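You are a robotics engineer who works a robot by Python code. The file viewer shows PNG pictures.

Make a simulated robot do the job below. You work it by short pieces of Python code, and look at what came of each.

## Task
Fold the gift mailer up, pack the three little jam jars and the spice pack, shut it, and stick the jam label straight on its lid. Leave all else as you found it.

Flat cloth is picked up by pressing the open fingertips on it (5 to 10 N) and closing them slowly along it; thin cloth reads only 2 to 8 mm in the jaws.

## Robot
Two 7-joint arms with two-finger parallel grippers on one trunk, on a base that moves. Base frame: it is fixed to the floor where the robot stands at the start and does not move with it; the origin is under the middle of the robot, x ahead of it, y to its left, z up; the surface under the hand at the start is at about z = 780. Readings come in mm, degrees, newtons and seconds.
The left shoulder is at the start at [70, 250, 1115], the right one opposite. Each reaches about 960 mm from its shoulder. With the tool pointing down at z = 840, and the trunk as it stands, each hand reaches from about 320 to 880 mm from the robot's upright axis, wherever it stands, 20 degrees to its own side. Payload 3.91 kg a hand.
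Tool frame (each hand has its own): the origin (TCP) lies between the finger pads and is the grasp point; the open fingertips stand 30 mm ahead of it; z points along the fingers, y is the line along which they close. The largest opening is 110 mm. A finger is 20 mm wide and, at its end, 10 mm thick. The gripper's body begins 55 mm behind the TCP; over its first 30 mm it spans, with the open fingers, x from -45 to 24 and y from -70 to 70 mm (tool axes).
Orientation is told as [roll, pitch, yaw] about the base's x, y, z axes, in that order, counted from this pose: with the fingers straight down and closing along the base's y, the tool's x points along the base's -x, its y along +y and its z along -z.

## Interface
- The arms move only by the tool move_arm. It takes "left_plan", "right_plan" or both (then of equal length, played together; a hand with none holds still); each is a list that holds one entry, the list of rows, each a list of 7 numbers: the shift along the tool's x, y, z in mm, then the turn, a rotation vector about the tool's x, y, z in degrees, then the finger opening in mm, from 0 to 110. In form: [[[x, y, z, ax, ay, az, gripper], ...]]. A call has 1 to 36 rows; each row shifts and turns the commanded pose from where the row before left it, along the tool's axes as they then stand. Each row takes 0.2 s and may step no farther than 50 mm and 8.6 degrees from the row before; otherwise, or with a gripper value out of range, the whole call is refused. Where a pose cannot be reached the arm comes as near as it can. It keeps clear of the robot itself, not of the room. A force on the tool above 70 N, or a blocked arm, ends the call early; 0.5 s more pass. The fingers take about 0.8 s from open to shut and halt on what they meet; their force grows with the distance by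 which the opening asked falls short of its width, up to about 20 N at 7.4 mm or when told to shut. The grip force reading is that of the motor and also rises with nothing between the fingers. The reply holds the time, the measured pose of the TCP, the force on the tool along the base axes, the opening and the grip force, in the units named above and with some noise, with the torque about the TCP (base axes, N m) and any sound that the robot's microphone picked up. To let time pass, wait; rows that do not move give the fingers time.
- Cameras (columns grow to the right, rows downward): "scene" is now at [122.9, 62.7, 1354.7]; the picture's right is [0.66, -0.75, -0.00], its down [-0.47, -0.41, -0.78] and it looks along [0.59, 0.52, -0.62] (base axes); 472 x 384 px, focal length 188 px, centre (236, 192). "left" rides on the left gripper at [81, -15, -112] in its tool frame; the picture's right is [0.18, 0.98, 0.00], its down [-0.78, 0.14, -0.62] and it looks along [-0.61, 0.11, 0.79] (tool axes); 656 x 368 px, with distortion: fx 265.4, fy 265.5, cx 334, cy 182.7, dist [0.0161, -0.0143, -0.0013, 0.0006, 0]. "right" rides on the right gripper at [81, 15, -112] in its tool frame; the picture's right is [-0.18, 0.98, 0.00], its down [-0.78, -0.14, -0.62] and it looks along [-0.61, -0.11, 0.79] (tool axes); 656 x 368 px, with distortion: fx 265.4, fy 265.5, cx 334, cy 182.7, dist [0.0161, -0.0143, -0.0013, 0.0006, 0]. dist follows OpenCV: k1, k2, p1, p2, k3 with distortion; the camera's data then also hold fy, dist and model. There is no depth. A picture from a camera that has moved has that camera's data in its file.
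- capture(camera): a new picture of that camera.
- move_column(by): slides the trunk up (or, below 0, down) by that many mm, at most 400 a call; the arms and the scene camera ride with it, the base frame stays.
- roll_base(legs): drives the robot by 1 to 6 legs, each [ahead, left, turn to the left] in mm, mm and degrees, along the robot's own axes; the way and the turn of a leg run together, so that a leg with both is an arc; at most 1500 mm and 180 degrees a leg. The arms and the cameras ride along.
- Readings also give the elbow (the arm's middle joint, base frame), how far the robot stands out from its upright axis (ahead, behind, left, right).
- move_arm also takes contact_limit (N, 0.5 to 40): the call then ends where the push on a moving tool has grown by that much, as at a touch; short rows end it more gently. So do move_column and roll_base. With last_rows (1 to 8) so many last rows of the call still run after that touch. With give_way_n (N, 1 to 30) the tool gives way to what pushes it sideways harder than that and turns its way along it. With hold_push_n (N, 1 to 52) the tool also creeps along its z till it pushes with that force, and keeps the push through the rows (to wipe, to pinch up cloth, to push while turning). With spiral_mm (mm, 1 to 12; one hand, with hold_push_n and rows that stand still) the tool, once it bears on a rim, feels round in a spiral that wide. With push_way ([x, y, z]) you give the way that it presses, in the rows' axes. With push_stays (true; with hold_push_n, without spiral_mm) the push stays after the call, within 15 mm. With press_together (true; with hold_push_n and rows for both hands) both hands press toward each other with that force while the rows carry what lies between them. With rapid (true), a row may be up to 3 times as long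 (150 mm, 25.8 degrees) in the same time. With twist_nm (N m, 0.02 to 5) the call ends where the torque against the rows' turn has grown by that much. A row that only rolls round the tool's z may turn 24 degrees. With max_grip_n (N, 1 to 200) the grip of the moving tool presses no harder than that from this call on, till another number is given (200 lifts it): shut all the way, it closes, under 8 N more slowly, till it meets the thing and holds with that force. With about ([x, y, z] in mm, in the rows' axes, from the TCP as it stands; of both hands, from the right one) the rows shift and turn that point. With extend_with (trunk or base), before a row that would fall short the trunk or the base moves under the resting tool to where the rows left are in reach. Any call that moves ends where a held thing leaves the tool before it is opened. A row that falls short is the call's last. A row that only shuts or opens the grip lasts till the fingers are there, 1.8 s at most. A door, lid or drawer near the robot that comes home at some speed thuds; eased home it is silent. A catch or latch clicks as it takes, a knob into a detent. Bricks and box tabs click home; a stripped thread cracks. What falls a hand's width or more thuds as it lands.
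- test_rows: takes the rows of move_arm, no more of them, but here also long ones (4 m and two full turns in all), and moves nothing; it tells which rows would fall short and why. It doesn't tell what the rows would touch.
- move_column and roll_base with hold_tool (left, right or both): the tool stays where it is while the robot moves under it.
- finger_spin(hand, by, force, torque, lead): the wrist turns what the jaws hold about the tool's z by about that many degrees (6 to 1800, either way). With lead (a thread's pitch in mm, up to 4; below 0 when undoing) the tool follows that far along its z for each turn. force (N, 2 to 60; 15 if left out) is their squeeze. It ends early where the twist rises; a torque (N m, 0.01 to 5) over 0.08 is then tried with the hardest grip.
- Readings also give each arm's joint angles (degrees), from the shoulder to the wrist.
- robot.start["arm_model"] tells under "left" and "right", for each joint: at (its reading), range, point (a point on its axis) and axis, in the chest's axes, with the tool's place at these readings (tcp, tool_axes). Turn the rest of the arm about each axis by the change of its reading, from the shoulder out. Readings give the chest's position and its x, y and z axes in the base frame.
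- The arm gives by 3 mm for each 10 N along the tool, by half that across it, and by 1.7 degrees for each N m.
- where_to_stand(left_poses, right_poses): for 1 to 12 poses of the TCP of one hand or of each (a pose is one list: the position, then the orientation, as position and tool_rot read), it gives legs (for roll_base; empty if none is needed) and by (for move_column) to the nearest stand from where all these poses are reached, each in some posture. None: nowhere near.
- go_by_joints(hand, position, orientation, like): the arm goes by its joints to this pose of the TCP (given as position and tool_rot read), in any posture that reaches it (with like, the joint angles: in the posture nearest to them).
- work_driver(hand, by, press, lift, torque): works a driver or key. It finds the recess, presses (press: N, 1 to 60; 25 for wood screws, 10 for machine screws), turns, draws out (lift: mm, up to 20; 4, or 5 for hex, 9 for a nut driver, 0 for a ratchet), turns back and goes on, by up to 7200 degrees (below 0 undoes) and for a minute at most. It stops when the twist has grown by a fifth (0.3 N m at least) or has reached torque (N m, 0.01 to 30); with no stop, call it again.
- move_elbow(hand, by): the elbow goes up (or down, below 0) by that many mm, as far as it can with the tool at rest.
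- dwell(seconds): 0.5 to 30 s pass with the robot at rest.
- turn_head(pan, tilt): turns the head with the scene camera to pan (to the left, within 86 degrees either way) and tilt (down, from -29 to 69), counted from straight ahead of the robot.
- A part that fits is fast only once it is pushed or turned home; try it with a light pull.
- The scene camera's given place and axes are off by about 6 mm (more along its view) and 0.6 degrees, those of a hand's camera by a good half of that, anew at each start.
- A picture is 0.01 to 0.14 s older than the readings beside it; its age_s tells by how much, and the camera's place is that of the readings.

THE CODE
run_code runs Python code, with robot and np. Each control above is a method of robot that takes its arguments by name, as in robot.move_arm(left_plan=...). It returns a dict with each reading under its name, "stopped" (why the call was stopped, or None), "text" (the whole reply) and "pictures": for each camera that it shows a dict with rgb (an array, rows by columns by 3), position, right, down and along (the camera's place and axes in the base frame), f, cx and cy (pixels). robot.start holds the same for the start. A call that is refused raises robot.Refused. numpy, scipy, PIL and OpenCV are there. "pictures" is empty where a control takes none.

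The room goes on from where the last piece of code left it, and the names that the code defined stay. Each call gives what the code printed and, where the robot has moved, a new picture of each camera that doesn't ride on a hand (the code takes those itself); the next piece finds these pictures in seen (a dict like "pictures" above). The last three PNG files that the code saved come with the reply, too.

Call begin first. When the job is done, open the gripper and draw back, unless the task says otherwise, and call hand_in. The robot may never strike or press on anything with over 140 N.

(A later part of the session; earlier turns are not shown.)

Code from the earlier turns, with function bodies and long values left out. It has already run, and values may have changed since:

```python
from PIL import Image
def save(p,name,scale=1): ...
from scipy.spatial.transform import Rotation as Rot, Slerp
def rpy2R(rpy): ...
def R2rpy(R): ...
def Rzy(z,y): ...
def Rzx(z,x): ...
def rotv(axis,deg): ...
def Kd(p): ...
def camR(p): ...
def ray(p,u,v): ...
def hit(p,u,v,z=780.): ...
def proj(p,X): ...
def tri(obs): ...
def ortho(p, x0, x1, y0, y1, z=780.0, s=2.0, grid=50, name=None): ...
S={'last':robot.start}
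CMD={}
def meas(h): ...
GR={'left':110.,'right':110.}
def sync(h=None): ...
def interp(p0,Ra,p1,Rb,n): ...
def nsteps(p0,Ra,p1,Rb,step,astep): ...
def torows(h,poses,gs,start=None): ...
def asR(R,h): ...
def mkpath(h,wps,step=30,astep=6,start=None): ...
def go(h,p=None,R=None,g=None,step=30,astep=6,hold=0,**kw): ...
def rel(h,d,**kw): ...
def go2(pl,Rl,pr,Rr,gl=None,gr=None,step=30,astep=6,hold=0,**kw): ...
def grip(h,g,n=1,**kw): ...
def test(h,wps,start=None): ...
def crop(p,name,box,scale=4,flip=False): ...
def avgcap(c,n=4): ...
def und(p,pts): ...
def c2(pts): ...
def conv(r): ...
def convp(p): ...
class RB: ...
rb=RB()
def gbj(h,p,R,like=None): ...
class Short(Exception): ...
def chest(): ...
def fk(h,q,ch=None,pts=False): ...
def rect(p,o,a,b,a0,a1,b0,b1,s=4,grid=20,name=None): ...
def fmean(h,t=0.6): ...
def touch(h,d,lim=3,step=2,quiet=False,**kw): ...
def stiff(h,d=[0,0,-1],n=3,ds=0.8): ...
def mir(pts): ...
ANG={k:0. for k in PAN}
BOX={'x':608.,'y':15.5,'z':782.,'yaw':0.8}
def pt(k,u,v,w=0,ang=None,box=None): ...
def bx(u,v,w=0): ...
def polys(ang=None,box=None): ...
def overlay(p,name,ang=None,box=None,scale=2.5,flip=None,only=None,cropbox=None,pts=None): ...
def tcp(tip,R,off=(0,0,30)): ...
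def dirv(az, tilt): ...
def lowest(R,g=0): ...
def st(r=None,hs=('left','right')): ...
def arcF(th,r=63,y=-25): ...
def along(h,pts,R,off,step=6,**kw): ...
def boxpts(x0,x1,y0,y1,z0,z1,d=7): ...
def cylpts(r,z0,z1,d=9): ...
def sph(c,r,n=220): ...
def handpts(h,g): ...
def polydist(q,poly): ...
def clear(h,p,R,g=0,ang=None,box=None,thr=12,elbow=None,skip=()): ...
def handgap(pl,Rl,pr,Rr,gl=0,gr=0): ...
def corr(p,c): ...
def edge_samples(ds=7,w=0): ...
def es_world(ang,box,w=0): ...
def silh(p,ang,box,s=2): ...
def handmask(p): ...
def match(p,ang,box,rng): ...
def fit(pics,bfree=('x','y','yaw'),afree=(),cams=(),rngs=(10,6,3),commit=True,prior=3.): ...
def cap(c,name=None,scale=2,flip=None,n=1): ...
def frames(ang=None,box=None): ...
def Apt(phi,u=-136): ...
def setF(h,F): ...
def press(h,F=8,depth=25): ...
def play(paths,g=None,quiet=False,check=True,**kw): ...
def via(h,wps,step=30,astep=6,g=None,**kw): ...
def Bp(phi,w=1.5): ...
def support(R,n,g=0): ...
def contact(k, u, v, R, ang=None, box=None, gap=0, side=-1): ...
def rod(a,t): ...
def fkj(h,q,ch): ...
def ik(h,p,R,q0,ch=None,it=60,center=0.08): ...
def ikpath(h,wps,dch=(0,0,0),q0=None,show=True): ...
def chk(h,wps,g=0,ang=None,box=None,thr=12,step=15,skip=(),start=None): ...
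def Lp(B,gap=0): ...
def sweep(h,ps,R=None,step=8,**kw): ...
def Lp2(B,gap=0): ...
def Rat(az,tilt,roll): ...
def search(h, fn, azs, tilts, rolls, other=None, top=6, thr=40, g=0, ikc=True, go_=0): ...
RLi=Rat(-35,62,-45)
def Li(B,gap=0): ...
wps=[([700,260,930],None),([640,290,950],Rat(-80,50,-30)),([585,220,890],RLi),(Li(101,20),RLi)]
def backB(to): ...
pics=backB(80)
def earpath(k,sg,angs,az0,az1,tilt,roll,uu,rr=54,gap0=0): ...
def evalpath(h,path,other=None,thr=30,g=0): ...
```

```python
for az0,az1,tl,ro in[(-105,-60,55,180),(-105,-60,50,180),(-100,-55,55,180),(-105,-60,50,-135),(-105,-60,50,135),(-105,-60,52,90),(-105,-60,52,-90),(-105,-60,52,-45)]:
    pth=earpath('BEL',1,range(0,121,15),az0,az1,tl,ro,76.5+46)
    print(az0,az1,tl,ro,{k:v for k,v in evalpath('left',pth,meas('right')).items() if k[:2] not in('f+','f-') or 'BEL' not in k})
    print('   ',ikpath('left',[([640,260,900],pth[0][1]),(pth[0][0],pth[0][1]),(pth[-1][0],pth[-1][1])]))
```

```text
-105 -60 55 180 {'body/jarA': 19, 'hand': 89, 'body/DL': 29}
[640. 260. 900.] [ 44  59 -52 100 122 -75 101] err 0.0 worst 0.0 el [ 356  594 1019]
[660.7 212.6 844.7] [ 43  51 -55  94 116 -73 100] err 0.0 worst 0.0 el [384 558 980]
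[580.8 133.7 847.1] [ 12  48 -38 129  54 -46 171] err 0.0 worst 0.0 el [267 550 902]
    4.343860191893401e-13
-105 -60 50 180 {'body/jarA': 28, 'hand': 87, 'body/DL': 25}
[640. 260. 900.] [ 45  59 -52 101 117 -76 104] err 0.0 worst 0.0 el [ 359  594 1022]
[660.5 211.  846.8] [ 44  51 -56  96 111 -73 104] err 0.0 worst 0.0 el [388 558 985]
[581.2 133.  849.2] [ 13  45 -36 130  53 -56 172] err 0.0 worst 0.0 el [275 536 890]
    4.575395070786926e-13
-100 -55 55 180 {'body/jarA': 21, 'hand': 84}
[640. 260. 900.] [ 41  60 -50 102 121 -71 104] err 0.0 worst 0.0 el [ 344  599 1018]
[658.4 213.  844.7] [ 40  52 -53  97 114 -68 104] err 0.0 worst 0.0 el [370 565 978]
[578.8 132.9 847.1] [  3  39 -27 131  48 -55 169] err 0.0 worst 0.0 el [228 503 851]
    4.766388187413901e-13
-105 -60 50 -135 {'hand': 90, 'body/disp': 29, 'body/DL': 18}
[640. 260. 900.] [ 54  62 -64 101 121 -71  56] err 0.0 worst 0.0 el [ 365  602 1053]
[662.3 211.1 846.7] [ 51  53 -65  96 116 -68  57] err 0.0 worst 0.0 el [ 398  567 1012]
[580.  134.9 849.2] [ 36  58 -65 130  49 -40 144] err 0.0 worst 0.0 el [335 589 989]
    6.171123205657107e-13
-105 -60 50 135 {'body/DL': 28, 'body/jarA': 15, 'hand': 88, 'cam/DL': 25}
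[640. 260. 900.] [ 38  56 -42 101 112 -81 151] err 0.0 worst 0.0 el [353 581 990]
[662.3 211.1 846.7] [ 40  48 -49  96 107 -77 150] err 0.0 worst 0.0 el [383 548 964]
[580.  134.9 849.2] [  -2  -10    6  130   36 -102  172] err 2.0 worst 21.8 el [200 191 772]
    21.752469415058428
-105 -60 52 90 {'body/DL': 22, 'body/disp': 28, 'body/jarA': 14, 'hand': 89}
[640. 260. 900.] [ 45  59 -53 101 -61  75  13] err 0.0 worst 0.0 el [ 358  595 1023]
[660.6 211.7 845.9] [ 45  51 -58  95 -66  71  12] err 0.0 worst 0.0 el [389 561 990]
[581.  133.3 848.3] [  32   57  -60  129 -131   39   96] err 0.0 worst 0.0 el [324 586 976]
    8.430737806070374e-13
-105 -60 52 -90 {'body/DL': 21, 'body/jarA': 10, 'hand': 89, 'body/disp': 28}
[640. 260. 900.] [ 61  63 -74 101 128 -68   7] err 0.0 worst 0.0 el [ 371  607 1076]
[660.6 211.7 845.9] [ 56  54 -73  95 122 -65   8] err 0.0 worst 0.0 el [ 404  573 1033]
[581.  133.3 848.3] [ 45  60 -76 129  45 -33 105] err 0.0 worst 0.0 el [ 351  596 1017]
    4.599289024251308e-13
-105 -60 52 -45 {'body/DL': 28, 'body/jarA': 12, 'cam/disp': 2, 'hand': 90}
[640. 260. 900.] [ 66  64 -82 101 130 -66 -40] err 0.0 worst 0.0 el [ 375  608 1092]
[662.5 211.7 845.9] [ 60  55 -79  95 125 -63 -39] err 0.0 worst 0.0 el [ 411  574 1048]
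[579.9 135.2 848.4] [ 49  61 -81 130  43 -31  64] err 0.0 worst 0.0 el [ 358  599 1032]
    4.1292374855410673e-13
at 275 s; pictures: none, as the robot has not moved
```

```python
pth=earpath('BEL',1,list(np.arange(0,118,6.5)),-105,-58,50,-150,76.5+46)
print(evalpath('left',pth,meas('right')))
Ra=pth[0][1];pa=pth[0][0]
wps=[(CMD['left'][0]+[-10,70,30],None),([610,265,885],Ra),(pa+[14,45,12],Ra),(pa+[12,0,0],Ra)]
chk('left',wps,thr=20)
via('left',wps[:2],step=20);via('left',wps[2:],step=12)
def run(h,pth,step=7,astep=4): return play({h:mkpath(h,[(p,R) for p,R,a in pth],step,astep)},quiet=True)
run('left',pth[:8]);print(fmean('left',1))
overlay(cap('left'),'a.png',pth[7][2],scale=1.5)
```

```text
{'f+/BEL': 0, 'f-/BEL': 0, 'hand': 91, 'body/DL': 20}
chk left {'body/disp': 10, 'f+/BEL': 12, 'f-/BEL': 19}
L p=[610.5 264.6 883.4] rpy=[-31.3  41.5  32.8] F=[-0.1 -0.2 -0.1] op=0.0 g=14.6 J=[ 48  64 -62 106 120 -69  70] el=[ 342  615 1046]
L p=[674.3 210.4 846.2] rpy=[-31.3  41.5  32.8] F=[-0.  -0.3  0.7] op=0.0 g=14.8 J=[ 52  52 -65  94 116 -69  71] el=[ 408  561 1008]
(array([ 6.2,  5.8, -1. ]), array([614.2, 206.2, 848. ]))
at 287 s; pictures: scene, a.png
```

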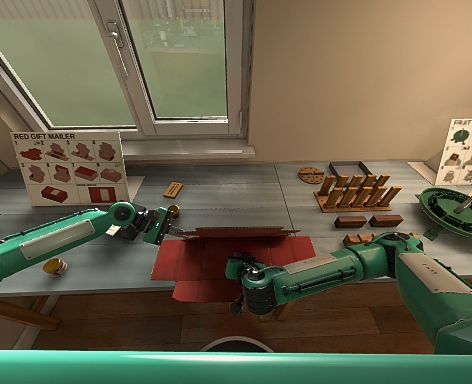

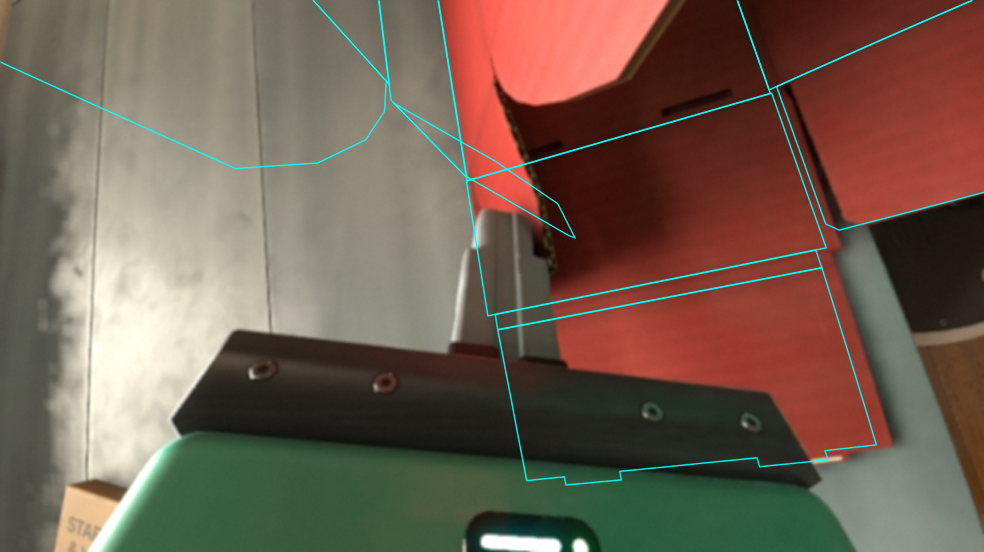

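```python
cap('right','b.png',2)
pics=[cap('left'),cap('scene',n=2)];ANG.update(B=118,BEL=5);a_,b_,c_=fit(pics,afree=('B','BEL'),commit=False)
run('left',pth[:8][::-1]);go('left',pa+[12,0,0],quiet=True)
ANG.update(B=95,BEL=0)
pics=[cap('left'),cap('right'),cap('scene',n=2)];fit(pics,afree=('B','BEL'))
overlay(pics[0],'a.png',scale=1.5);overlay(pics[2],'c.png',scale=4,cropbox=(120,110,340,310));print(fmean('right'))
```

```text
fit n [44, 93] med 0.22 {'x': np.float64(567.6), 'y': np.float64(15.9), 'yaw': np.float64(2.0)} {'B': (np.float64(117.3), 18), 'BEL': (np.float64(-5.4), 3)} {}
fit n [73, 43, 164] med 0.46 {'x': np.float64(565.0), 'y': np.float64(16.5), 'yaw': np.float64(2.4)} {'B': (np.float64(98.4), 19), 'BEL': (np.float64(-2.2), 35)} {}
(array([-1.6, -1.2, 16.1]), array([547. ,   7.9, 810. ]))
at 292 s; pictures: scene, b.png, a.png, c.png
```

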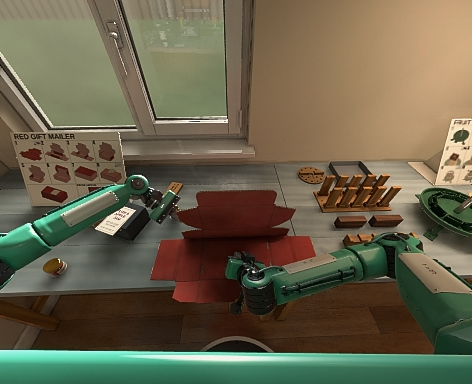

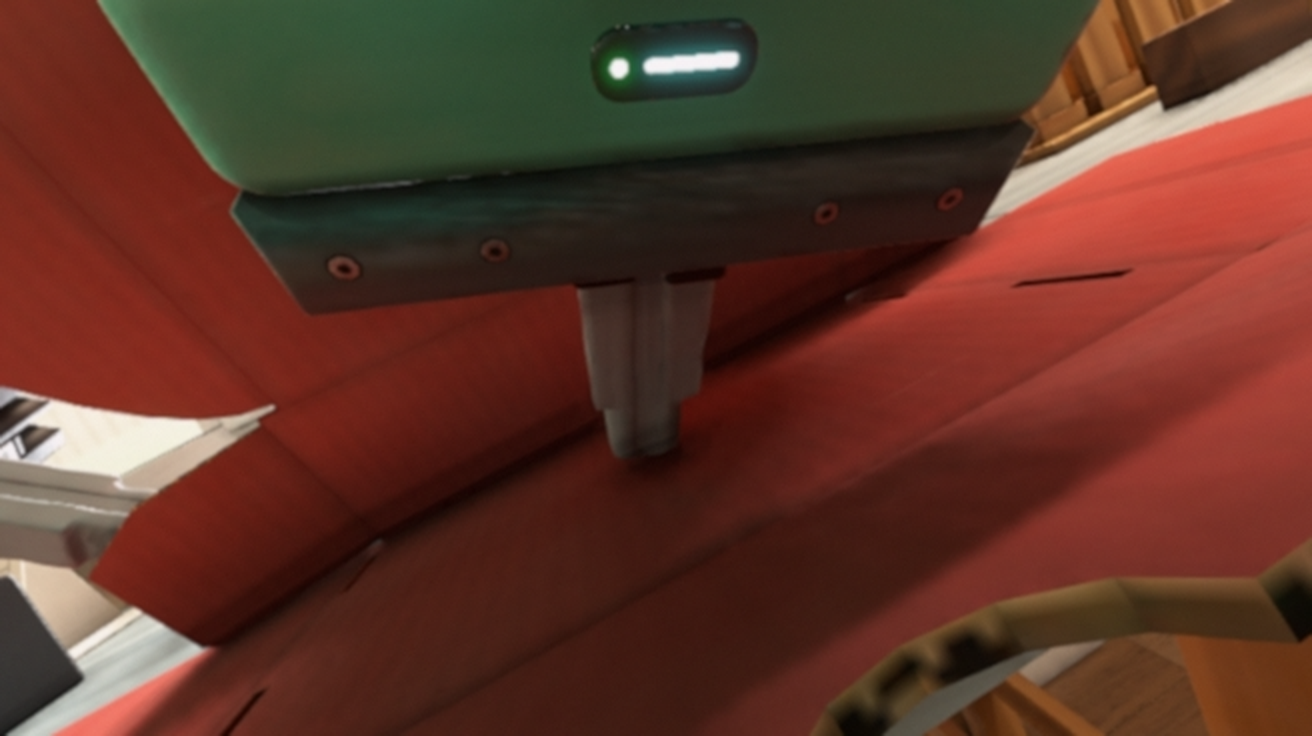

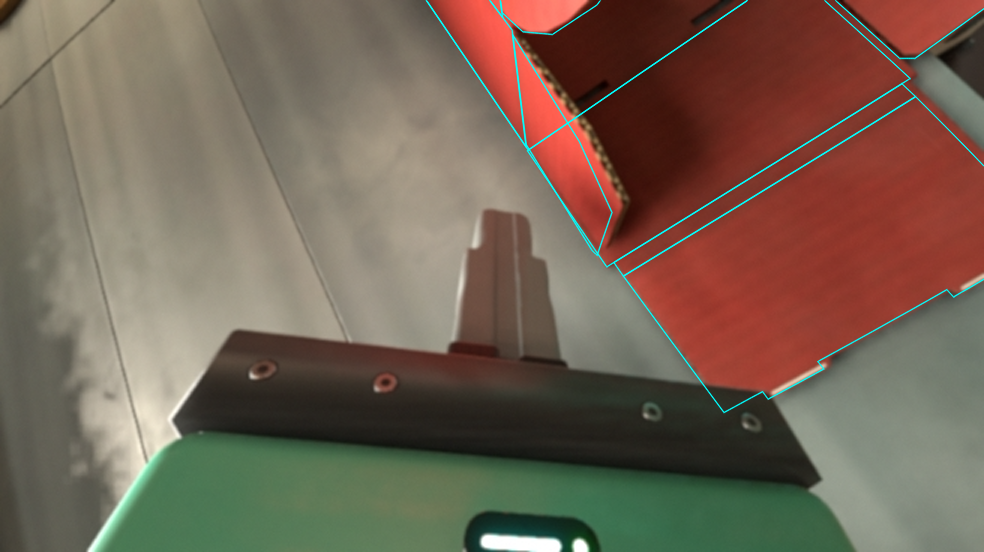

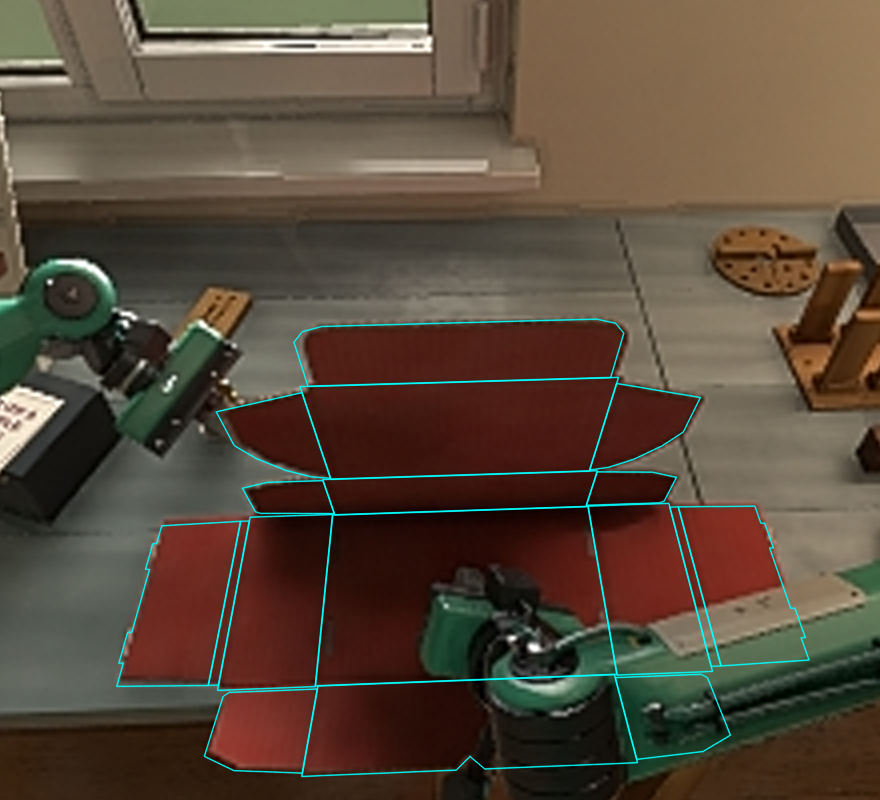

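```python
def Rb(az,tilt,roll): return rotv([0,0,1],BOX['yaw'])@Rat(az,tilt,roll)
for ro in(90,-90):
    R=Rb(0,38,ro);print(ro,R[:,0],R[:,1]);ikpath('right',[(CMD['right'][0]+[0,0,30],R)])
def proppose(R,g,u,v,gap=0):
    # TCP so that the lower finger's outer tip edge rests on the base at (u,v)
    s=-np.sign(R[2,1]);return bx(u,v,1.2+gap)-R@np.array([0,s*(g/2+10),30])
for ro in(90,-90):
    R=Rb(0,38,ro);print(ro,clear('right',proppose(R,71,13,-15),R,71,{'B':81},thr=25),clear('right',proppose(R,40,13,-15),R,40,thr=25))
```

```text
90 [-0.  1. -0.] [0.8 0.  0.6]
[547.4   8.4 834.8] [  10    5  -53  127  -19 -103  134] err 0.0 worst 0.0 el [ 275 -261  774]
-90 [ 0. -1. -0.] [-0.8 -0.  -0.6]
[547.4   8.4 834.8] [  79   14 -114  127   31  -94   29] err 0.0 worst 0.0 el [ 578 -322 1085]
90 {'f+/B': -1, 'f+/lid': 12, 'f-/base': 0, 'f-/table': 3} {'f+/B': 9, 'f+/lid': 21, 'f-/base': 0, 'f-/table': 3}
-90 {'f+/base': 0, 'f+/table': 3, 'f-/B': -1, 'f-/lid': 12} {'f+/base': 0, 'f+/table': 3, 'f-/B': 9, 'f-/lid': 21}
at 292 s; pictures: none, as the robot has not moved
```

```python
RP=Rb(0,38,-90)
rel('right',[0,0,25],quiet=True)
go('right',proppose(RP,36,13,-15,20),RP,g=36,step=10,astep=5)
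go('right',proppose(RP,36,13,-15,8),quiet=True);press('right',F=10)
def openprop(h,gs,F=10):
    R=CMD[h][1];s=-np.sign(R[2,1])
    for g in gs:
        dg=g-GR[h];go(h,CMD[h][0]-R[:,1]*s*dg/2,g=g,quiet=True,check=False,hold=1);print(g,fmean(h,0.5)[0],S['last'][h+'_opening'])
openprop('right',[43,50,57,64,71]);setF('right',11)
ANG.update(B=82)
pics=[cap('left'),cap('right'),cap('scene',n=2)];fit(pics,afree=('B','BEL'))
overlay(pics[1],'a.png',scale=1.5);overlay(pics[2],'c.png',scale=4,cropbox=(120,110,340,310))
```

```text
R p=[581.1   1.8 842.2] rpy=[-37.8  -0.2  92.6] F=[-0.  -0.9 -0.2] op=36.0 g=0.1 J=[  91   12 -122  125   37  -83   34] el=[ 592 -310 1163]
STOPPED: stopped in row 5 (right hand): the force on the tool changed by as much as was asked; the 
surface z 782.6
hold right F [-1.5 -0.9  9.7] p [578.4   1.6 822.7]
43 [-2.1 -0.8  8.3] 42.0
50 [-2.  -0.5  8.4] 48.6
57 [-2.5  0.1  9.6] 56.2
64 [-3.2  0.6  8.6] 63.0
71 [-2.1  0.1 10. ] 69.7
hold right F [-1.6  0.3 10.2] p [592.6   2.4 832.4]
fit n [114, 0, 179] med 0.78 {'x': np.float64(565.0), 'y': np.float64(16.7), 'yaw': np.float64(2.5)} {'B': (np.float64(82.8), 30), 'BEL': (np.float64(3.1), 26)} {}
at 307 s; pictures: scene, a.png, c.png
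```

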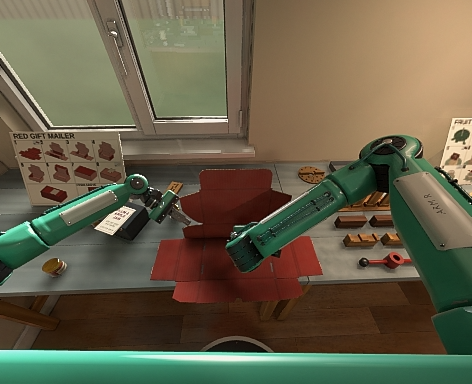

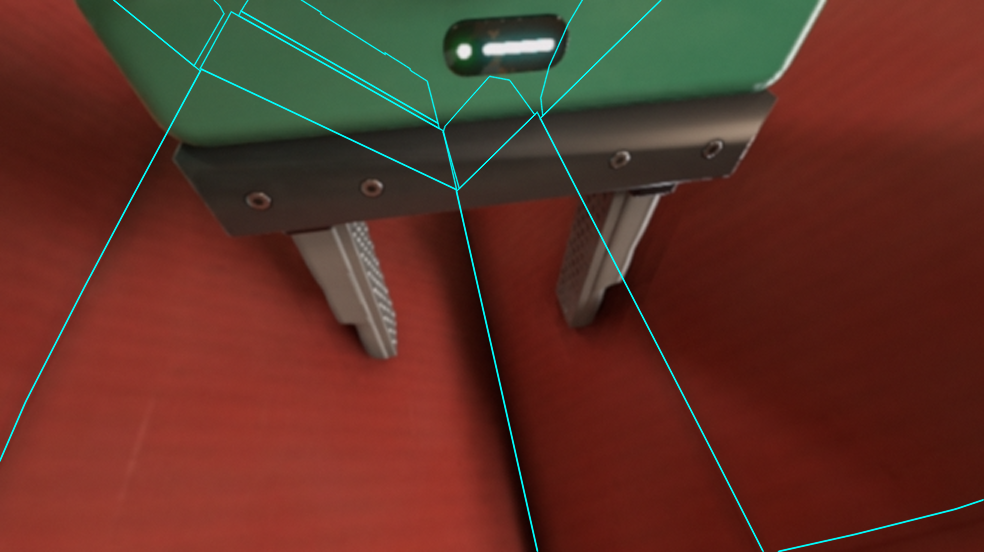

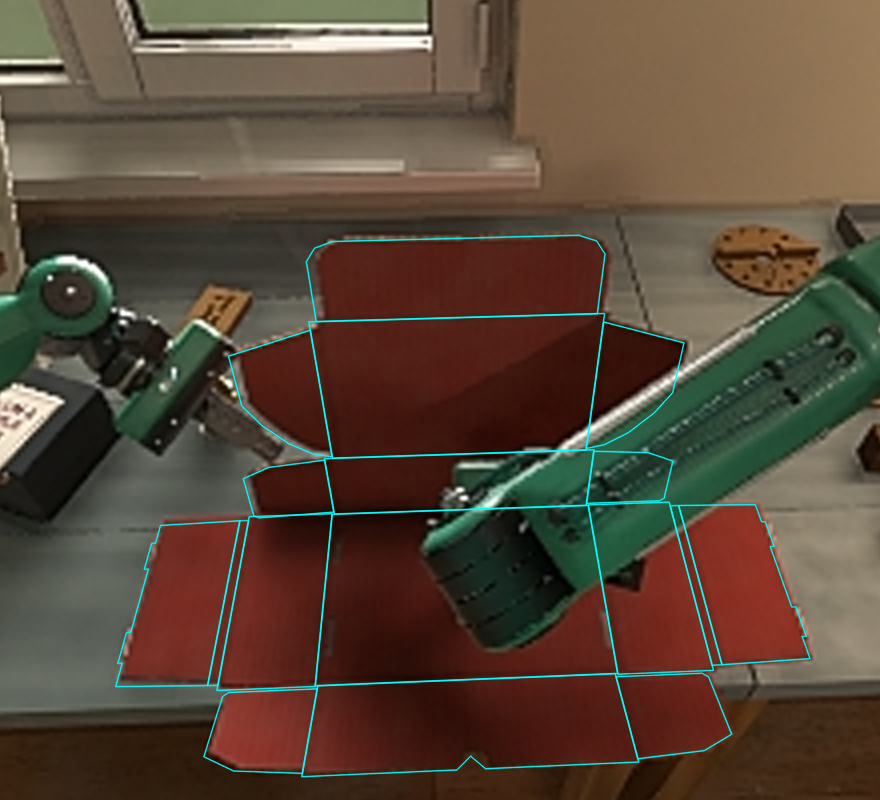

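```python
fit(pics[2:],afree=('B',));ANG['BEL']=0
pth=earpath('BEL',1,list(np.arange(0,118,6.5)),-105,-58,50,-150,76.5+46)
def evalpath(h,path,other=None,thr=30,g=0,og=0):
    out={}
    for p,R,an in path:
        for k,v in clear(h,p,R,g,an,None,thr).items(): out[k]=min(v,out.get(k,99))
        if other is not None:
            v=handgap(p,R,*other,g,og) if h=='left' else handgap(*other,p,R,og,g);out['hand']=min(v,out.get('hand',999))
    return out
print(evalpath('left',pth,meas('right'),og=71))
def runmon(h,pth,chunk=2,fmax=4.5):
    for i in range(0,len(pth),chunk):
        run(h,pth[i:i+chunk]);f=fmean(h,0.5)[0];print(pth[min(i+chunk,len(pth))-1][2],f,round(np.linalg.norm(f),1))
        if np.linalg.norm(f)>fmax: print('too much force');return min(i+chunk,len(pth))
    return len(pth)
n=runmon('left',pth[:9])
overlay(cap('left'),'a.png',pth[n-1][2],scale=1.5)
```

```text
fit n [196] med 0.26 {'x': np.float64(567.2), 'y': np.float64(14.0), 'yaw': np.float64(2.0)} {'B': (np.float64(83.3), 0)} {}
{'f+/BEL': 0, 'f-/BEL': 0, 'hand': 86, 'body/DL': 23}
{'BEL': np.float64(6.5)} [-0.2  0.6  0.4] 0.7
{'BEL': np.float64(19.5)} [ 0.9  0.7 -0.1] 1.2
{'BEL': np.float64(32.5)} [ 1.6 -0.4 -0.1] 1.6
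{'BEL': np.float64(45.5)} [ 1.3  0.3 -0.1] 1.3
{'BEL': np.float64(52.0)} [ 0.9 -0.  -0.3] 1.0
at 315 s; pictures: scene, a.png
```

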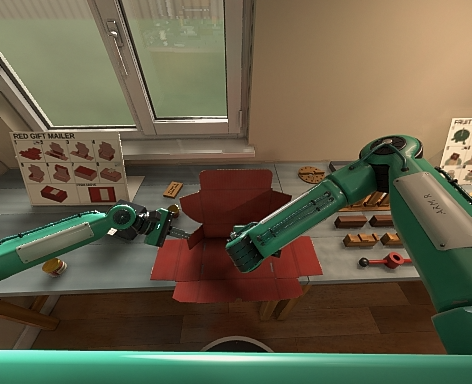

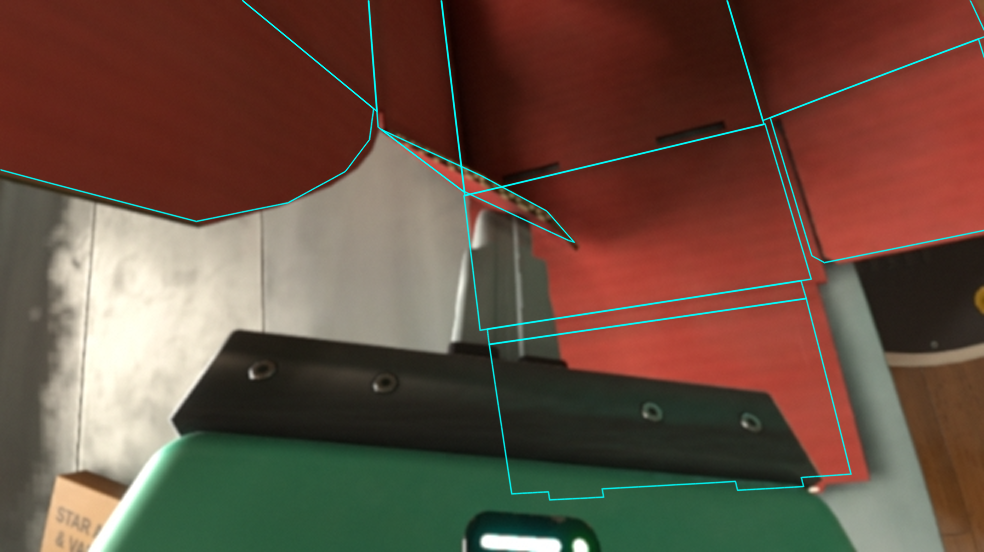

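```python
n=runmon('left',pth[9:],chunk=4)
im1=overlay(cap('left'),None,pth[-1][2],scale=1.5)
run('left',pth[9:][::-1])
ANG['BEL']=88
im2=overlay(cap('left'),None,scale=1.5);Image.fromarray(np.vstack([im1,im2])).save('a.png')
overlay(cap('scene',n=2),'c.png',scale=6,cropbox=(150,190,290,290))
```

```text
{'BEL': np.float64(78.0)} [ 0.5  0.5 -0.2] 0.7
{'BEL': np.float64(104.0)} [-0.4  0.3  0.1] 0.5
{'BEL': np.float64(117.0)} [ 0.4  1.4 -0.1] 1.4
at 325 s; pictures: scene, a.png, c.png
```

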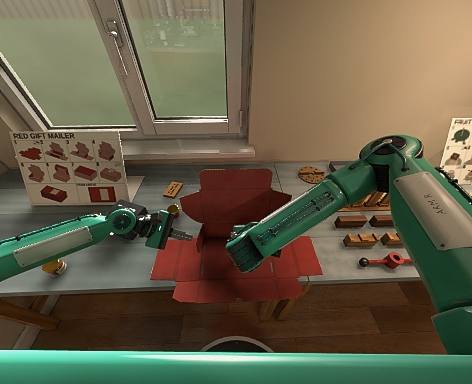

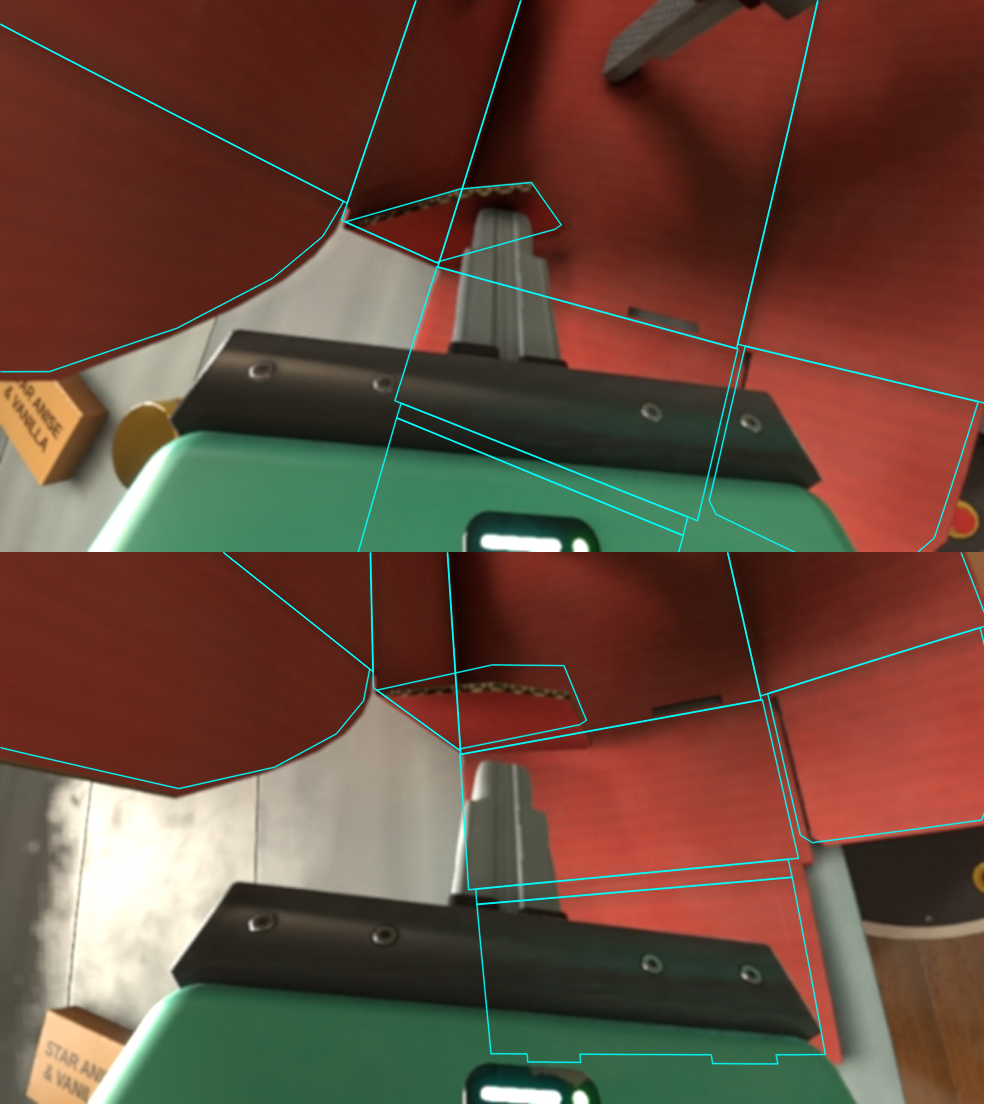

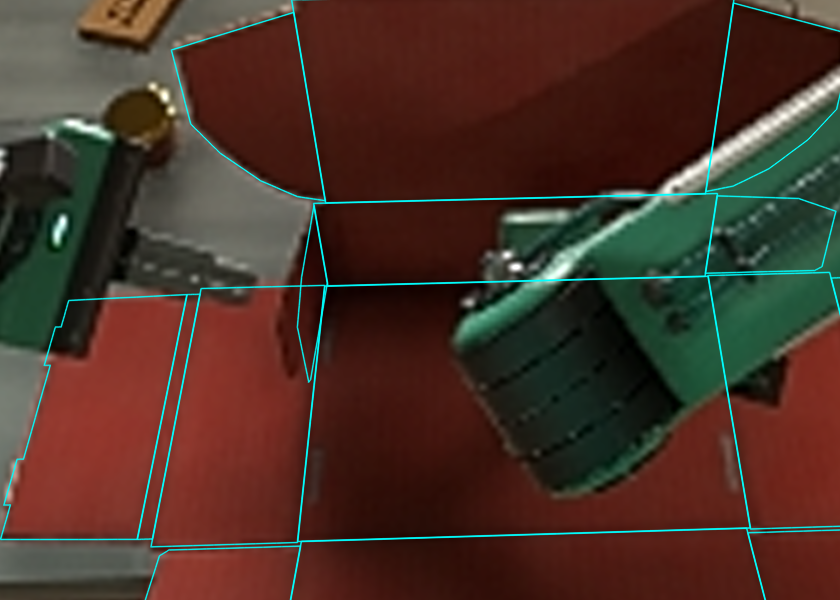

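```python
pth=earpath('BEL',1,list(np.arange(64,127.1,7)),-105,-58,50,-150,76.5+46)
print(evalpath('left',pth,meas('right'),og=71))
run('left',pth);print(fmean('left',1));run('left',pth[::-1])
p=cap('left');ims=[overlay(p,None,{'BEL':a},scale=2,only=['BEL','base'],cropbox=(200,20,520,200)) for a in(82,88)]
Image.fromarray(np.hstack(ims)).save('a.png')
```

```text
{'f+/BEL': 0, 'f-/BEL': 0, 'body/DL': 26, 'hand': 81}
(array([-0.5,  1.2, -0.5]), array([585.3, 127.9, 851.2]))
at 333 s; pictures: scene, a.png
```

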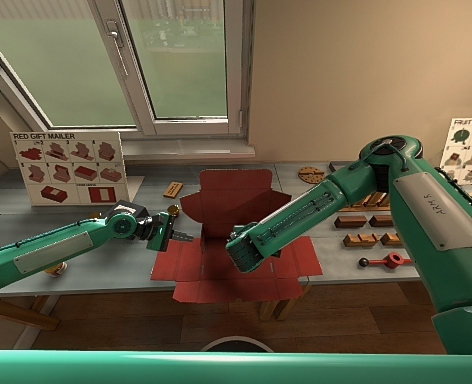

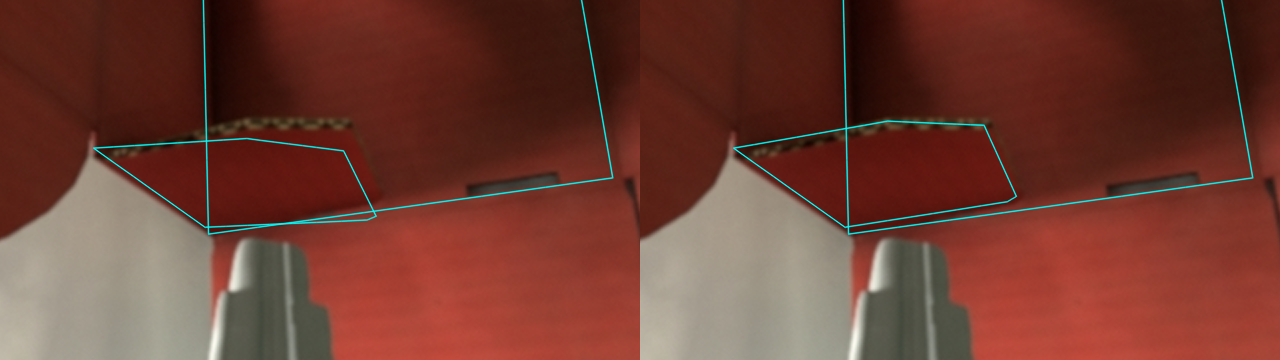

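```python
ANG['BEL']=88
go('left',CMD['left'][0]+[-20,40,50],quiet=True)
go('right',CMD['right'][0]+[0,0,5],step=2.5,quiet=True)
go('right',CMD['right'][0]+[-25,0,20],step=8,quiet=True)
pth=earpath('BER',-1,list(np.arange(0,127.1,7.47)),105,58,50,150,76.5+46);Ra=pth[0][1];pa=pth[0][0]
wps=[([540,-120,920],Rat(20,35,-120)),([590,-240,900],Ra)]
ANG['B']=89
chk('right',wps,g=71,thr=20);ikpath('right',wps+[(pa,Ra),(pth[-1][0],pth[-1][1])]);test('right',wps)
RP=Rb(0,38,90);wl=[([530,150,930],Rat(-30,40,150)),(proppose(RP,44,13,15,30),RP)];chk('left',wl,g=44,thr=20);ikpath('left',wl)
```

```text
chk right {}
[ 540. -120.  920.] [ 103   41 -125  144   36  -69  -21] err 22.1 worst 22.1 el [ 501 -493 1225]
[ 590. -240.  900.] [  90   69 -112  111  -43   56 -118] err 0.0 worst 63.3 el [ 359 -607 1156]
[ 676.3 -176.3  845.1] [  75   53  -98   94  -47   56 -117] err 0.0 worst 63.3 el [ 446 -546 1095]
[591.4 -97.1 852.7] [  59   58  -90  129 -142   34   -1] err 0.0 worst 63.3 el [ 395 -568 1045]
right hand would fall short: row 1, 2 (row 1: joint 4 at its end (1 is at the shoulder); short by 13.0 mm and 4.0 degrees; another posture of the arm reaches the last pose; with extend_with the robot looks for a place from which the rows are in reach)
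chk left {'f+/B': 13, 'f+/lid': 14}
[530. 150. 930.] [  -2  -23   -3  144   -3 -114  172] err 50.4 worst 50.4 el [202 102 796]
[586.4  29.6 856.5] [   3  -23   -4  126  -59 -102  172] err 512.9 worst 512.9 el [238 102 798]
at 336 s; pictures: scene
```

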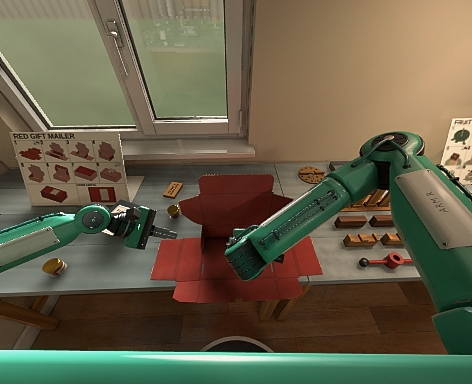

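```python
def toAT(R,roll_near=0):
    z=R[:,2];tl=np.degrees(np.arccos(np.clip(-z[2],-1,1)));az=np.degrees(np.arctan2(z[1],z[0]))
    M=Rat(az,tl,0).T@R;ro=np.degrees(np.arctan2(M[1,0],M[0,0]));ro+=360*round((roll_near-ro)/360);return az,tl,ro
def atpath(h,wps,roll0=0,step=25,astep=7):
    p=CMD[h][0];a=np.array(toAT(CMD[h][1],roll0));out=[]
    for q,b in wps:
        q=p if q is None else np.array(q,float);b=a if b is None else np.array(b,float)
        n=max(1,int(np.ceil(np.linalg.norm(q-p)/step)))
        while True:
            seg=[(p+(q-p)*i/n,Rat(*(a+(b-a)*i/n))) for i in range(n+1)]
            if max(np.degrees(Rot.from_matrix(seg[i][1].T@seg[i+1][1]).magnitude()) for i in range(n))<=astep: break
            n+=1
        out+=seg[1:];p,a=q,b
    return out
def chkp(h,path,g=None,thr=15,ang=None,ikc=True):
    o='left' if h=='right' else 'right';g=GR[h] if g is None else g
    out=evalpath(h,[(p,R,ang) for p,R in path[::2]+path[-1:]],meas(o),thr=thr,g=g,og=GR[o]);print('chk',h,out)
    if ikc:
        q=np.array(S['last'][h+'_joint angles']);w=0;elz=1e9
        for p,R in path[::2]+path[-1:]: q,e,el=ik(h,p,R,q,it=14);w=max(w,e);elz=min(elz,el[2])
        print('   ik worst',round(w,1),'end',q.round().astype(int),el.round().astype(int),'min elbow z',round(elz))
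    return out
r=rb.roll_base(legs=[[-55,0,0]]);sync();print(r['robot x, y, heading']);st()
print(toAT(CMD['left'][1],-150),toAT(CMD['right'][1],-90))
pr_=atpath('right',[([510,-110,910],(25,30,-40)),([560,-230,920],(80,40,80)),([615,-240,890],(105,50,150))],-90);chkp('right',pr_)
pl_=atpath('left',[([530,190,930],(-50,30,-40)),([520,110,920],(-10,30,60)),(proppose(RP,44,13,15,30)+[-20,0,0],(BOX['yaw'],38,90))],-150);chkp('left',pl_,g=44)
```

```text
[70.7, 25.1, 8.9]
L p=[523.3 229.6 900.5] rpy=[-30.5  41.8  60.7] F=[ 0.5 -0.2  0.1] op=0.0 g=14.7 J=[ 42  73 -60 125 102 -42 106] el=[ 238  638 1074]
R p=[514.    2.3 853.7] rpy=[-37.7  -0.3  92.6] F=[0.6 0.8 0.6] op=70.8 g=0.1 J=[  92   12 -120  127   38  -85   35] el=[ 536 -309 1166]
(np.float64(-77.8315067969369), np.float64(50.034677062800625), np.float64(-150.41855589286425)) (np.float64(2.988146931435388), np.float64(37.70101617249812), np.float64(-89.50943230478957))
chk right {'hand': 187}
   ik worst 0.0 end [ 71  60 -87  96 131 -66  64] [ 345 -580 1095] min elbow z 1095
chk left {'hand': 1}
   ik worst 0.0 end [  74   21 -101  121   32  -94   15] [ 506  386 1057] min elbow z 1049
at 337 s; pictures: scene
```

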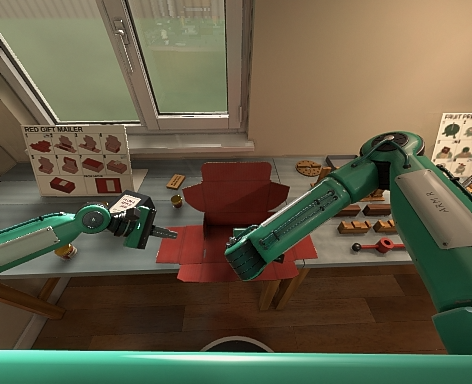

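```python
play({'right':pr_},{'right':0})
chkp('left',pl_,g=44,ikc=False)
play({'left':pl_},{'left':44})
pics=[cap('left'),cap('right'),cap('scene',n=2)];fit(pics,afree=('B',))
overlay(pics[1],'a.png',scale=1.5);overlay(pics[2],'c.png',scale=4,cropbox=(120,110,340,310))
```

```text
R p=[ 615.5 -240.4  891.8] rpy=[ 31.1  41.6 -33. ] F=[ 0.6 -0.7  0.2] op=0.0 g=15.1 J=[  88   59 -108   96  141  -60   57] el=[ 359 -577 1143]
chk left {'hand': 207}
L p=[565.3  28.6 857.7] rpy=[ 38.    0.1 -87.9] F=[ 0.9  0.3 -0.6] op=44.7 g=0.1 J=[ 73  22 -99 122  31 -95  14] el=[ 502  392 1044]
fit n [0, 75, 218] med 0.34 {'x': np.float64(568.2), 'y': np.float64(14.0), 'yaw': np.float64(2.1)} {'B': (np.float64(88.3), 1)} {}
at 351 s; pictures: scene, a.png, c.png
```

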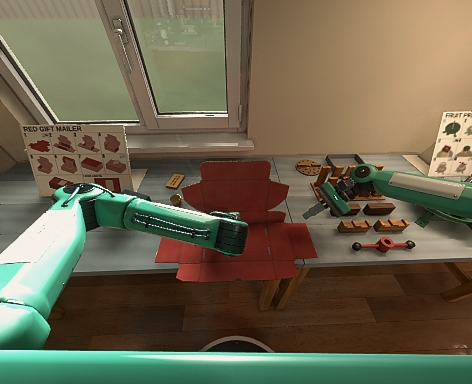

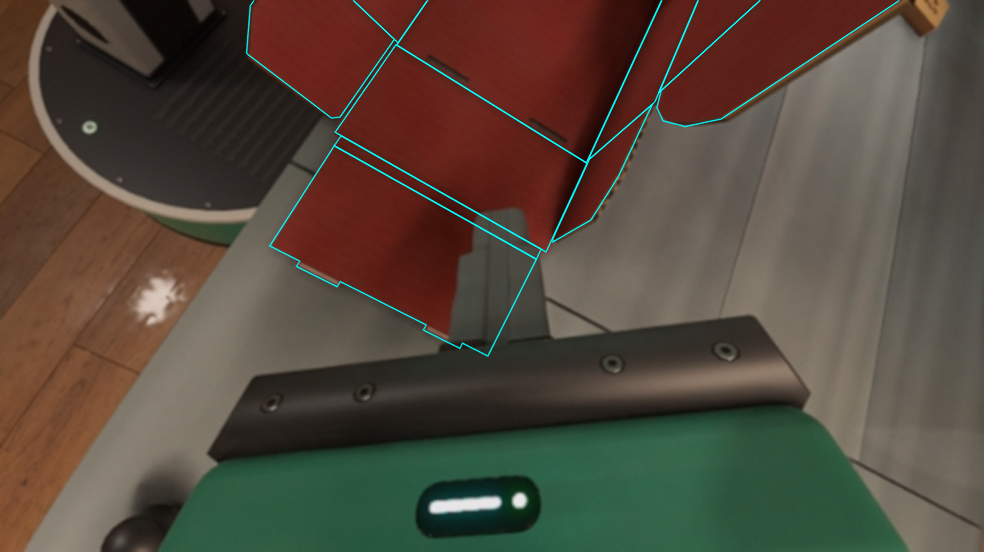

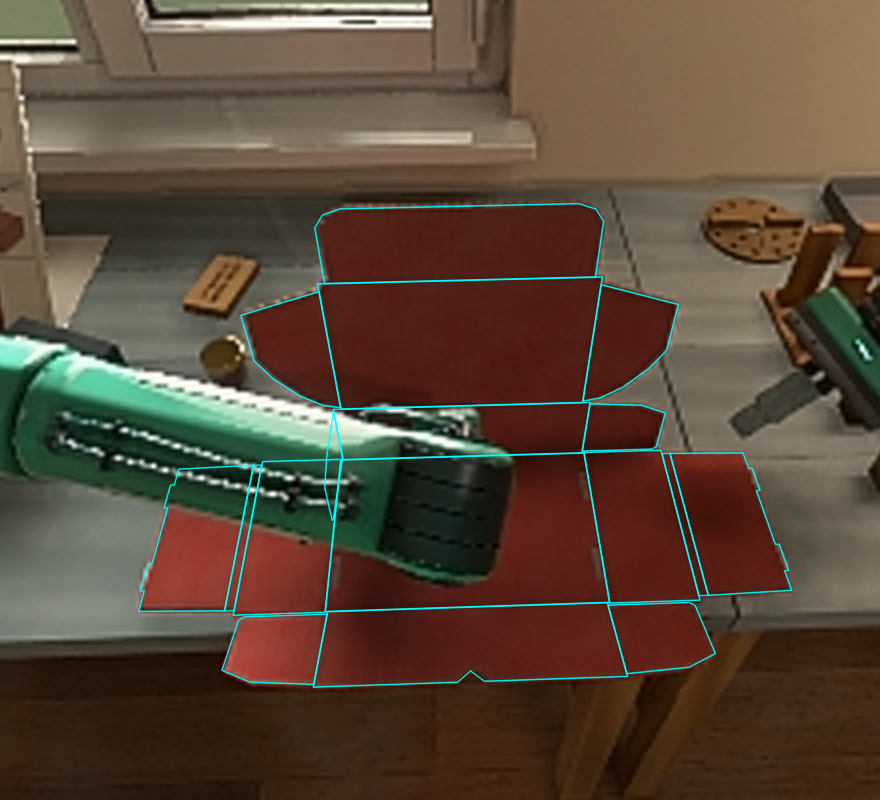

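```python
RP=Rb(0,38,90)
go('left',proppose(RP,50,13,10,8),RP,g=50,step=10,quiet=True);press('left',F=10)
openprop('left',[57,64,71]);setF('left',11)
ANG['B']=83
pth=earpath('BER',-1,list(np.arange(0,127.1,7.47)),107,60,50,150,76.5+46);Ra=pth[0][1];pa=pth[0][0]
wps=[(pa+[14,-45,15],Ra),(pa+[12,0,0],Ra)]
chk('right',wps,thr=20);print(evalpath('right',pth,meas('left'),og=71))
via('right',wps,step=12)
pics=[cap('right'),cap('scene',n=2)];fit(pics[1:],afree=('B',))
pth=earpath('BER',-1,list(np.arange(0,127.1,7.47)),107,60,50,150,76.5+46)
n=runmon('right',pth,chunk=3,fmax=3.5)
im1=overlay(cap('right'),None,pth[n-1][2],scale=1.5)
if n==len(pth): run('right',pth[8:][::-1])
im2=overlay(cap('right'),None,{'BER':88},scale=1.5);Image.fromarray(np.vstack([im1,im2])).save('a.png')
```

```text
STOPPED: stopped in row 6 (left hand): the force on the tool changed by as much as was asked; the c
surface z 784.5
hold left F [0.1 1.1 8.8] p [588.7  23.3 827.5]
57 [-0.3  0.9  9.4] 55.6
64 [-0.4  0.3  8.4] 61.8
71 [-0.8  0.9 10.1] 69.3
hold left F [-0.7  1.   9.7] p [595.8  25.  833.7]
chk right {'wrist/rack': 4, 'body/rack': 15, 'f-/BER': 12, 'f+/BER': 18}
{'f+/BER': 0, 'f-/BER': 0, 'wrist/rack': 10, 'hand': 76, 'body/DR': 24}
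R p=[ 690.8 -176.4  847.3] rpy=[ 31.   41.6 -30.9] F=[ 0.2 -0.4  0.2] op=0.0 g=14.8 J=[  81   44 -104   78  142  -62   55] el=[ 436 -501 1102]
fit n [200] med 0.29 {'x': np.float64(567.3), 'y': np.float64(13.1), 'yaw': np.float64(2.1)} {'B': (np.float64(80.8), 0)} {}
{'BER': np.float64(14.94)} [ 0.9 -0.3 -0.2] 0.9
{'BER': np.float64(37.35)} [ 1.1 -0.  -0. ] 1.1
{'BER': np.float64(59.76)} [-0.2 -0.7  0.3] 0.8
{'BER': np.float64(82.17)} [ 0.3 -0.5  0.7] 0.9
{'BER': np.float64(104.58)} [-0.1 -1.2  0.3] 1.3
{'BER': np.float64(126.99)} [-0.1 -1.1 -0.6] 1.2
at 378 s; pictures: scene, a.png
```

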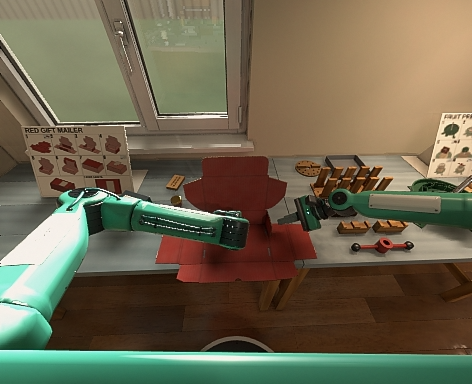

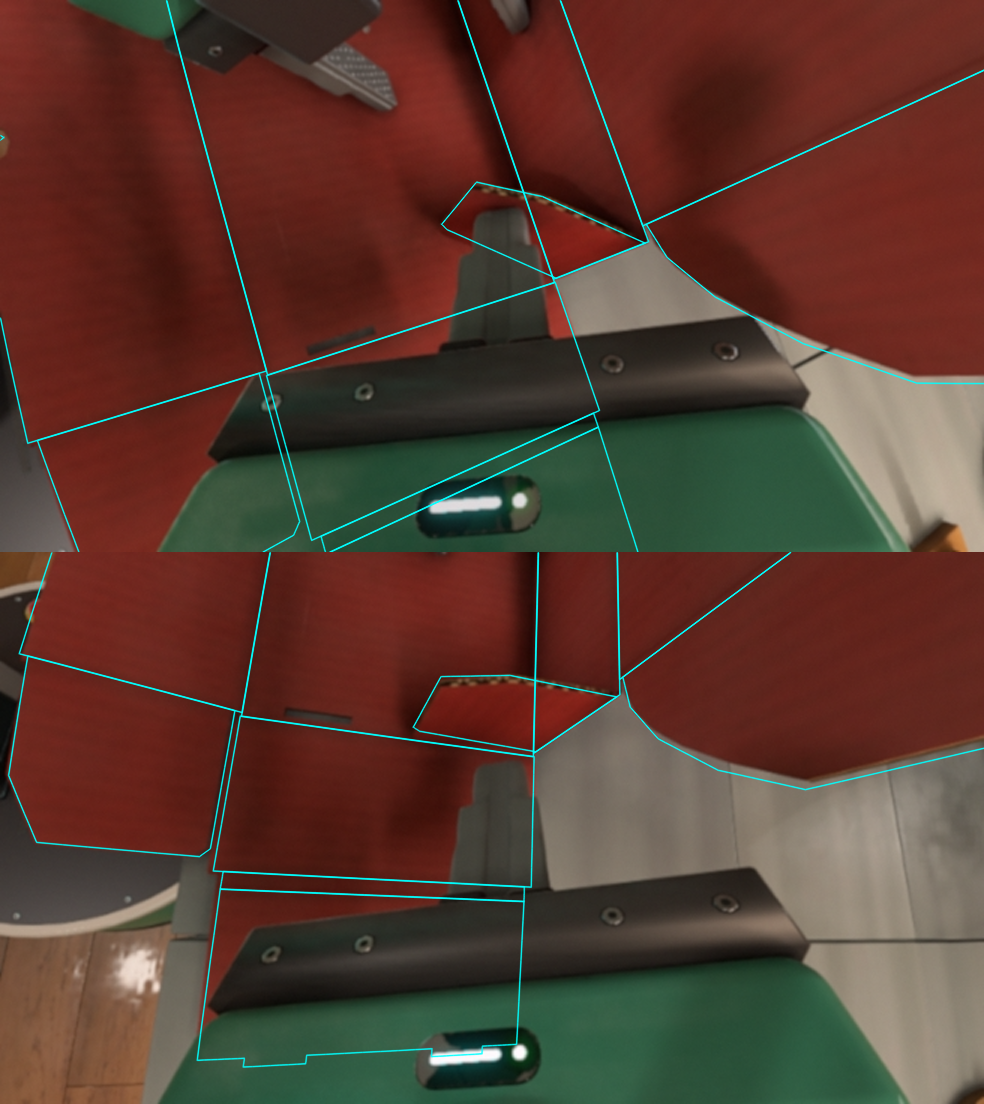

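```python
ANG.update(BER=86,B=88)
RR=Rb(15,50,0)
def Fp(a,gap=0): return contact('F',-76.5-60,-45,RR,{'F':a},gap=gap)
for az,tl,ro,u,v in[(-80,25,80,5,25),(-70,25,70,8,25),(-70,20,70,8,30),(-90,25,0,8,20),(-75,25,165,8,25)]:
    R=Rb(az,tl,ro);p=contact('base',u,v,R,side=1)
    print(az,tl,ro,R[:,0],evalpath('left',[(p,R,{'F':a}) for a in(60,90,110,130)],thr=25),handgap(p,R,Fp(130),RR),handgap(p,R,Fp(90),RR))
print(evalpath('right',[(Fp(a),RR,{'F':a}) for a in(20,45,60,90,110,130)]))
```

```text
-80 25 80 [ 0.9  0.4 -0.1] {'f+/base': 4, 'f+/table': 8, 'f-/base': 0, 'f-/table': 4, 'body/BEL': 3, 'cam/lid': 3, 'cam/DL': -1, 'body/F': 1, 'body/FEL': 11, 'f+/F': 17, 'f-/F': 11} 67 87
-70 25 70 [ 0.8  0.6 -0.1] {'f+/base': 4, 'f+/table': 7, 'f-/base': 0, 'f-/table': 4, 'body/BEL': 24, 'cam/DL': 15, 'body/F': -1, 'body/FEL': 9, 'f+/F': 18, 'f-/F': 8} 69 88
-70 20 70 [ 0.7  0.7 -0.1] {'f+/base': 3, 'f+/table': 7, 'f-/base': 0, 'f-/table': 3, 'body/BEL': 23, 'cam/DL': 11, 'body/F': -1, 'body/FEL': 12, 'f+/F': 19, 'f-/F': 9} 72 88
-90 25 0 [-0.   0.9 -0.4] {'f+/base': 0, 'f+/table': 4, 'f-/base': 0, 'f-/table': 4, 'body/B': 13, 'body/lid': 13, 'body/DL': 17, 'wrist/lid': 18, 'wrist/T': 22, 'wrist/DL': 18, 'body/F': 0, 'f-/F': 19} 66 77
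-75 25 165 [ 0.5 -0.8  0.4] {'f+/base': 1, 'f+/table': 5, 'f-/base': 0, 'f-/table': 4, 'body/B': 21, 'body/lid': 18, 'body/BEL': 5, 'cam/lid': 11, 'body/F': 4, 'f+/F': 9, 'f-/F': 22} 58 72
{'f+/F': -1, 'f-/F': -1}
at 378 s; pictures: none, as the robot has not moved
```

```python
for u,v in((14,20),(14,0),(18,35)):
    print(u,v);search('left',lambda R:[(contact('base',u,v,R,side=1),{'F':a}) for a in(90,110,130)],[-100,-85,-70,-55],[8,14,20,26],[-110,-95,-80,-65,-50],other=(Fp(130),RR),top=3)
```

```text
14 20
22 body/lid az -70 tilt 14 roll -65 [ 54  28 -73 109  59 -84  68] [437 429 960]
17 body/lid az -70 tilt 14 roll -50 [ 56  29 -76 109  60 -82  55] [443 433 973]
17 body/BEL az -70 tilt 20 roll -65 [ 51  31 -70 111  58 -79  67] [419 445 950]
14 0
20 body/lid az -70 tilt 20 roll -50 [ 54  29 -73 110  58 -78  54] [434 432 959]
19 body/F az -70 tilt 26 roll -50 [ 51  31 -71 112  57 -72  53] [417 448 950]
17 body/lid az -85 tilt 26 roll -80 [ 49  30 -67 108  64 -74  62] [414 441 940]
18 35
19 body/lid az -55 tilt 8 roll -50 [ 57  27 -76 108  59 -89  70] [449 423 973]
15 body/lid az -70 tilt 8 roll -65 [ 57  27 -75 107  61 -88  69] [449 425 974]
14 body/BEL az -70 tilt 8 roll -80 [ 56  27 -74 107  61 -89  83] [446 423 968]
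at 378 s; pictures: none, as the robot has not moved
```

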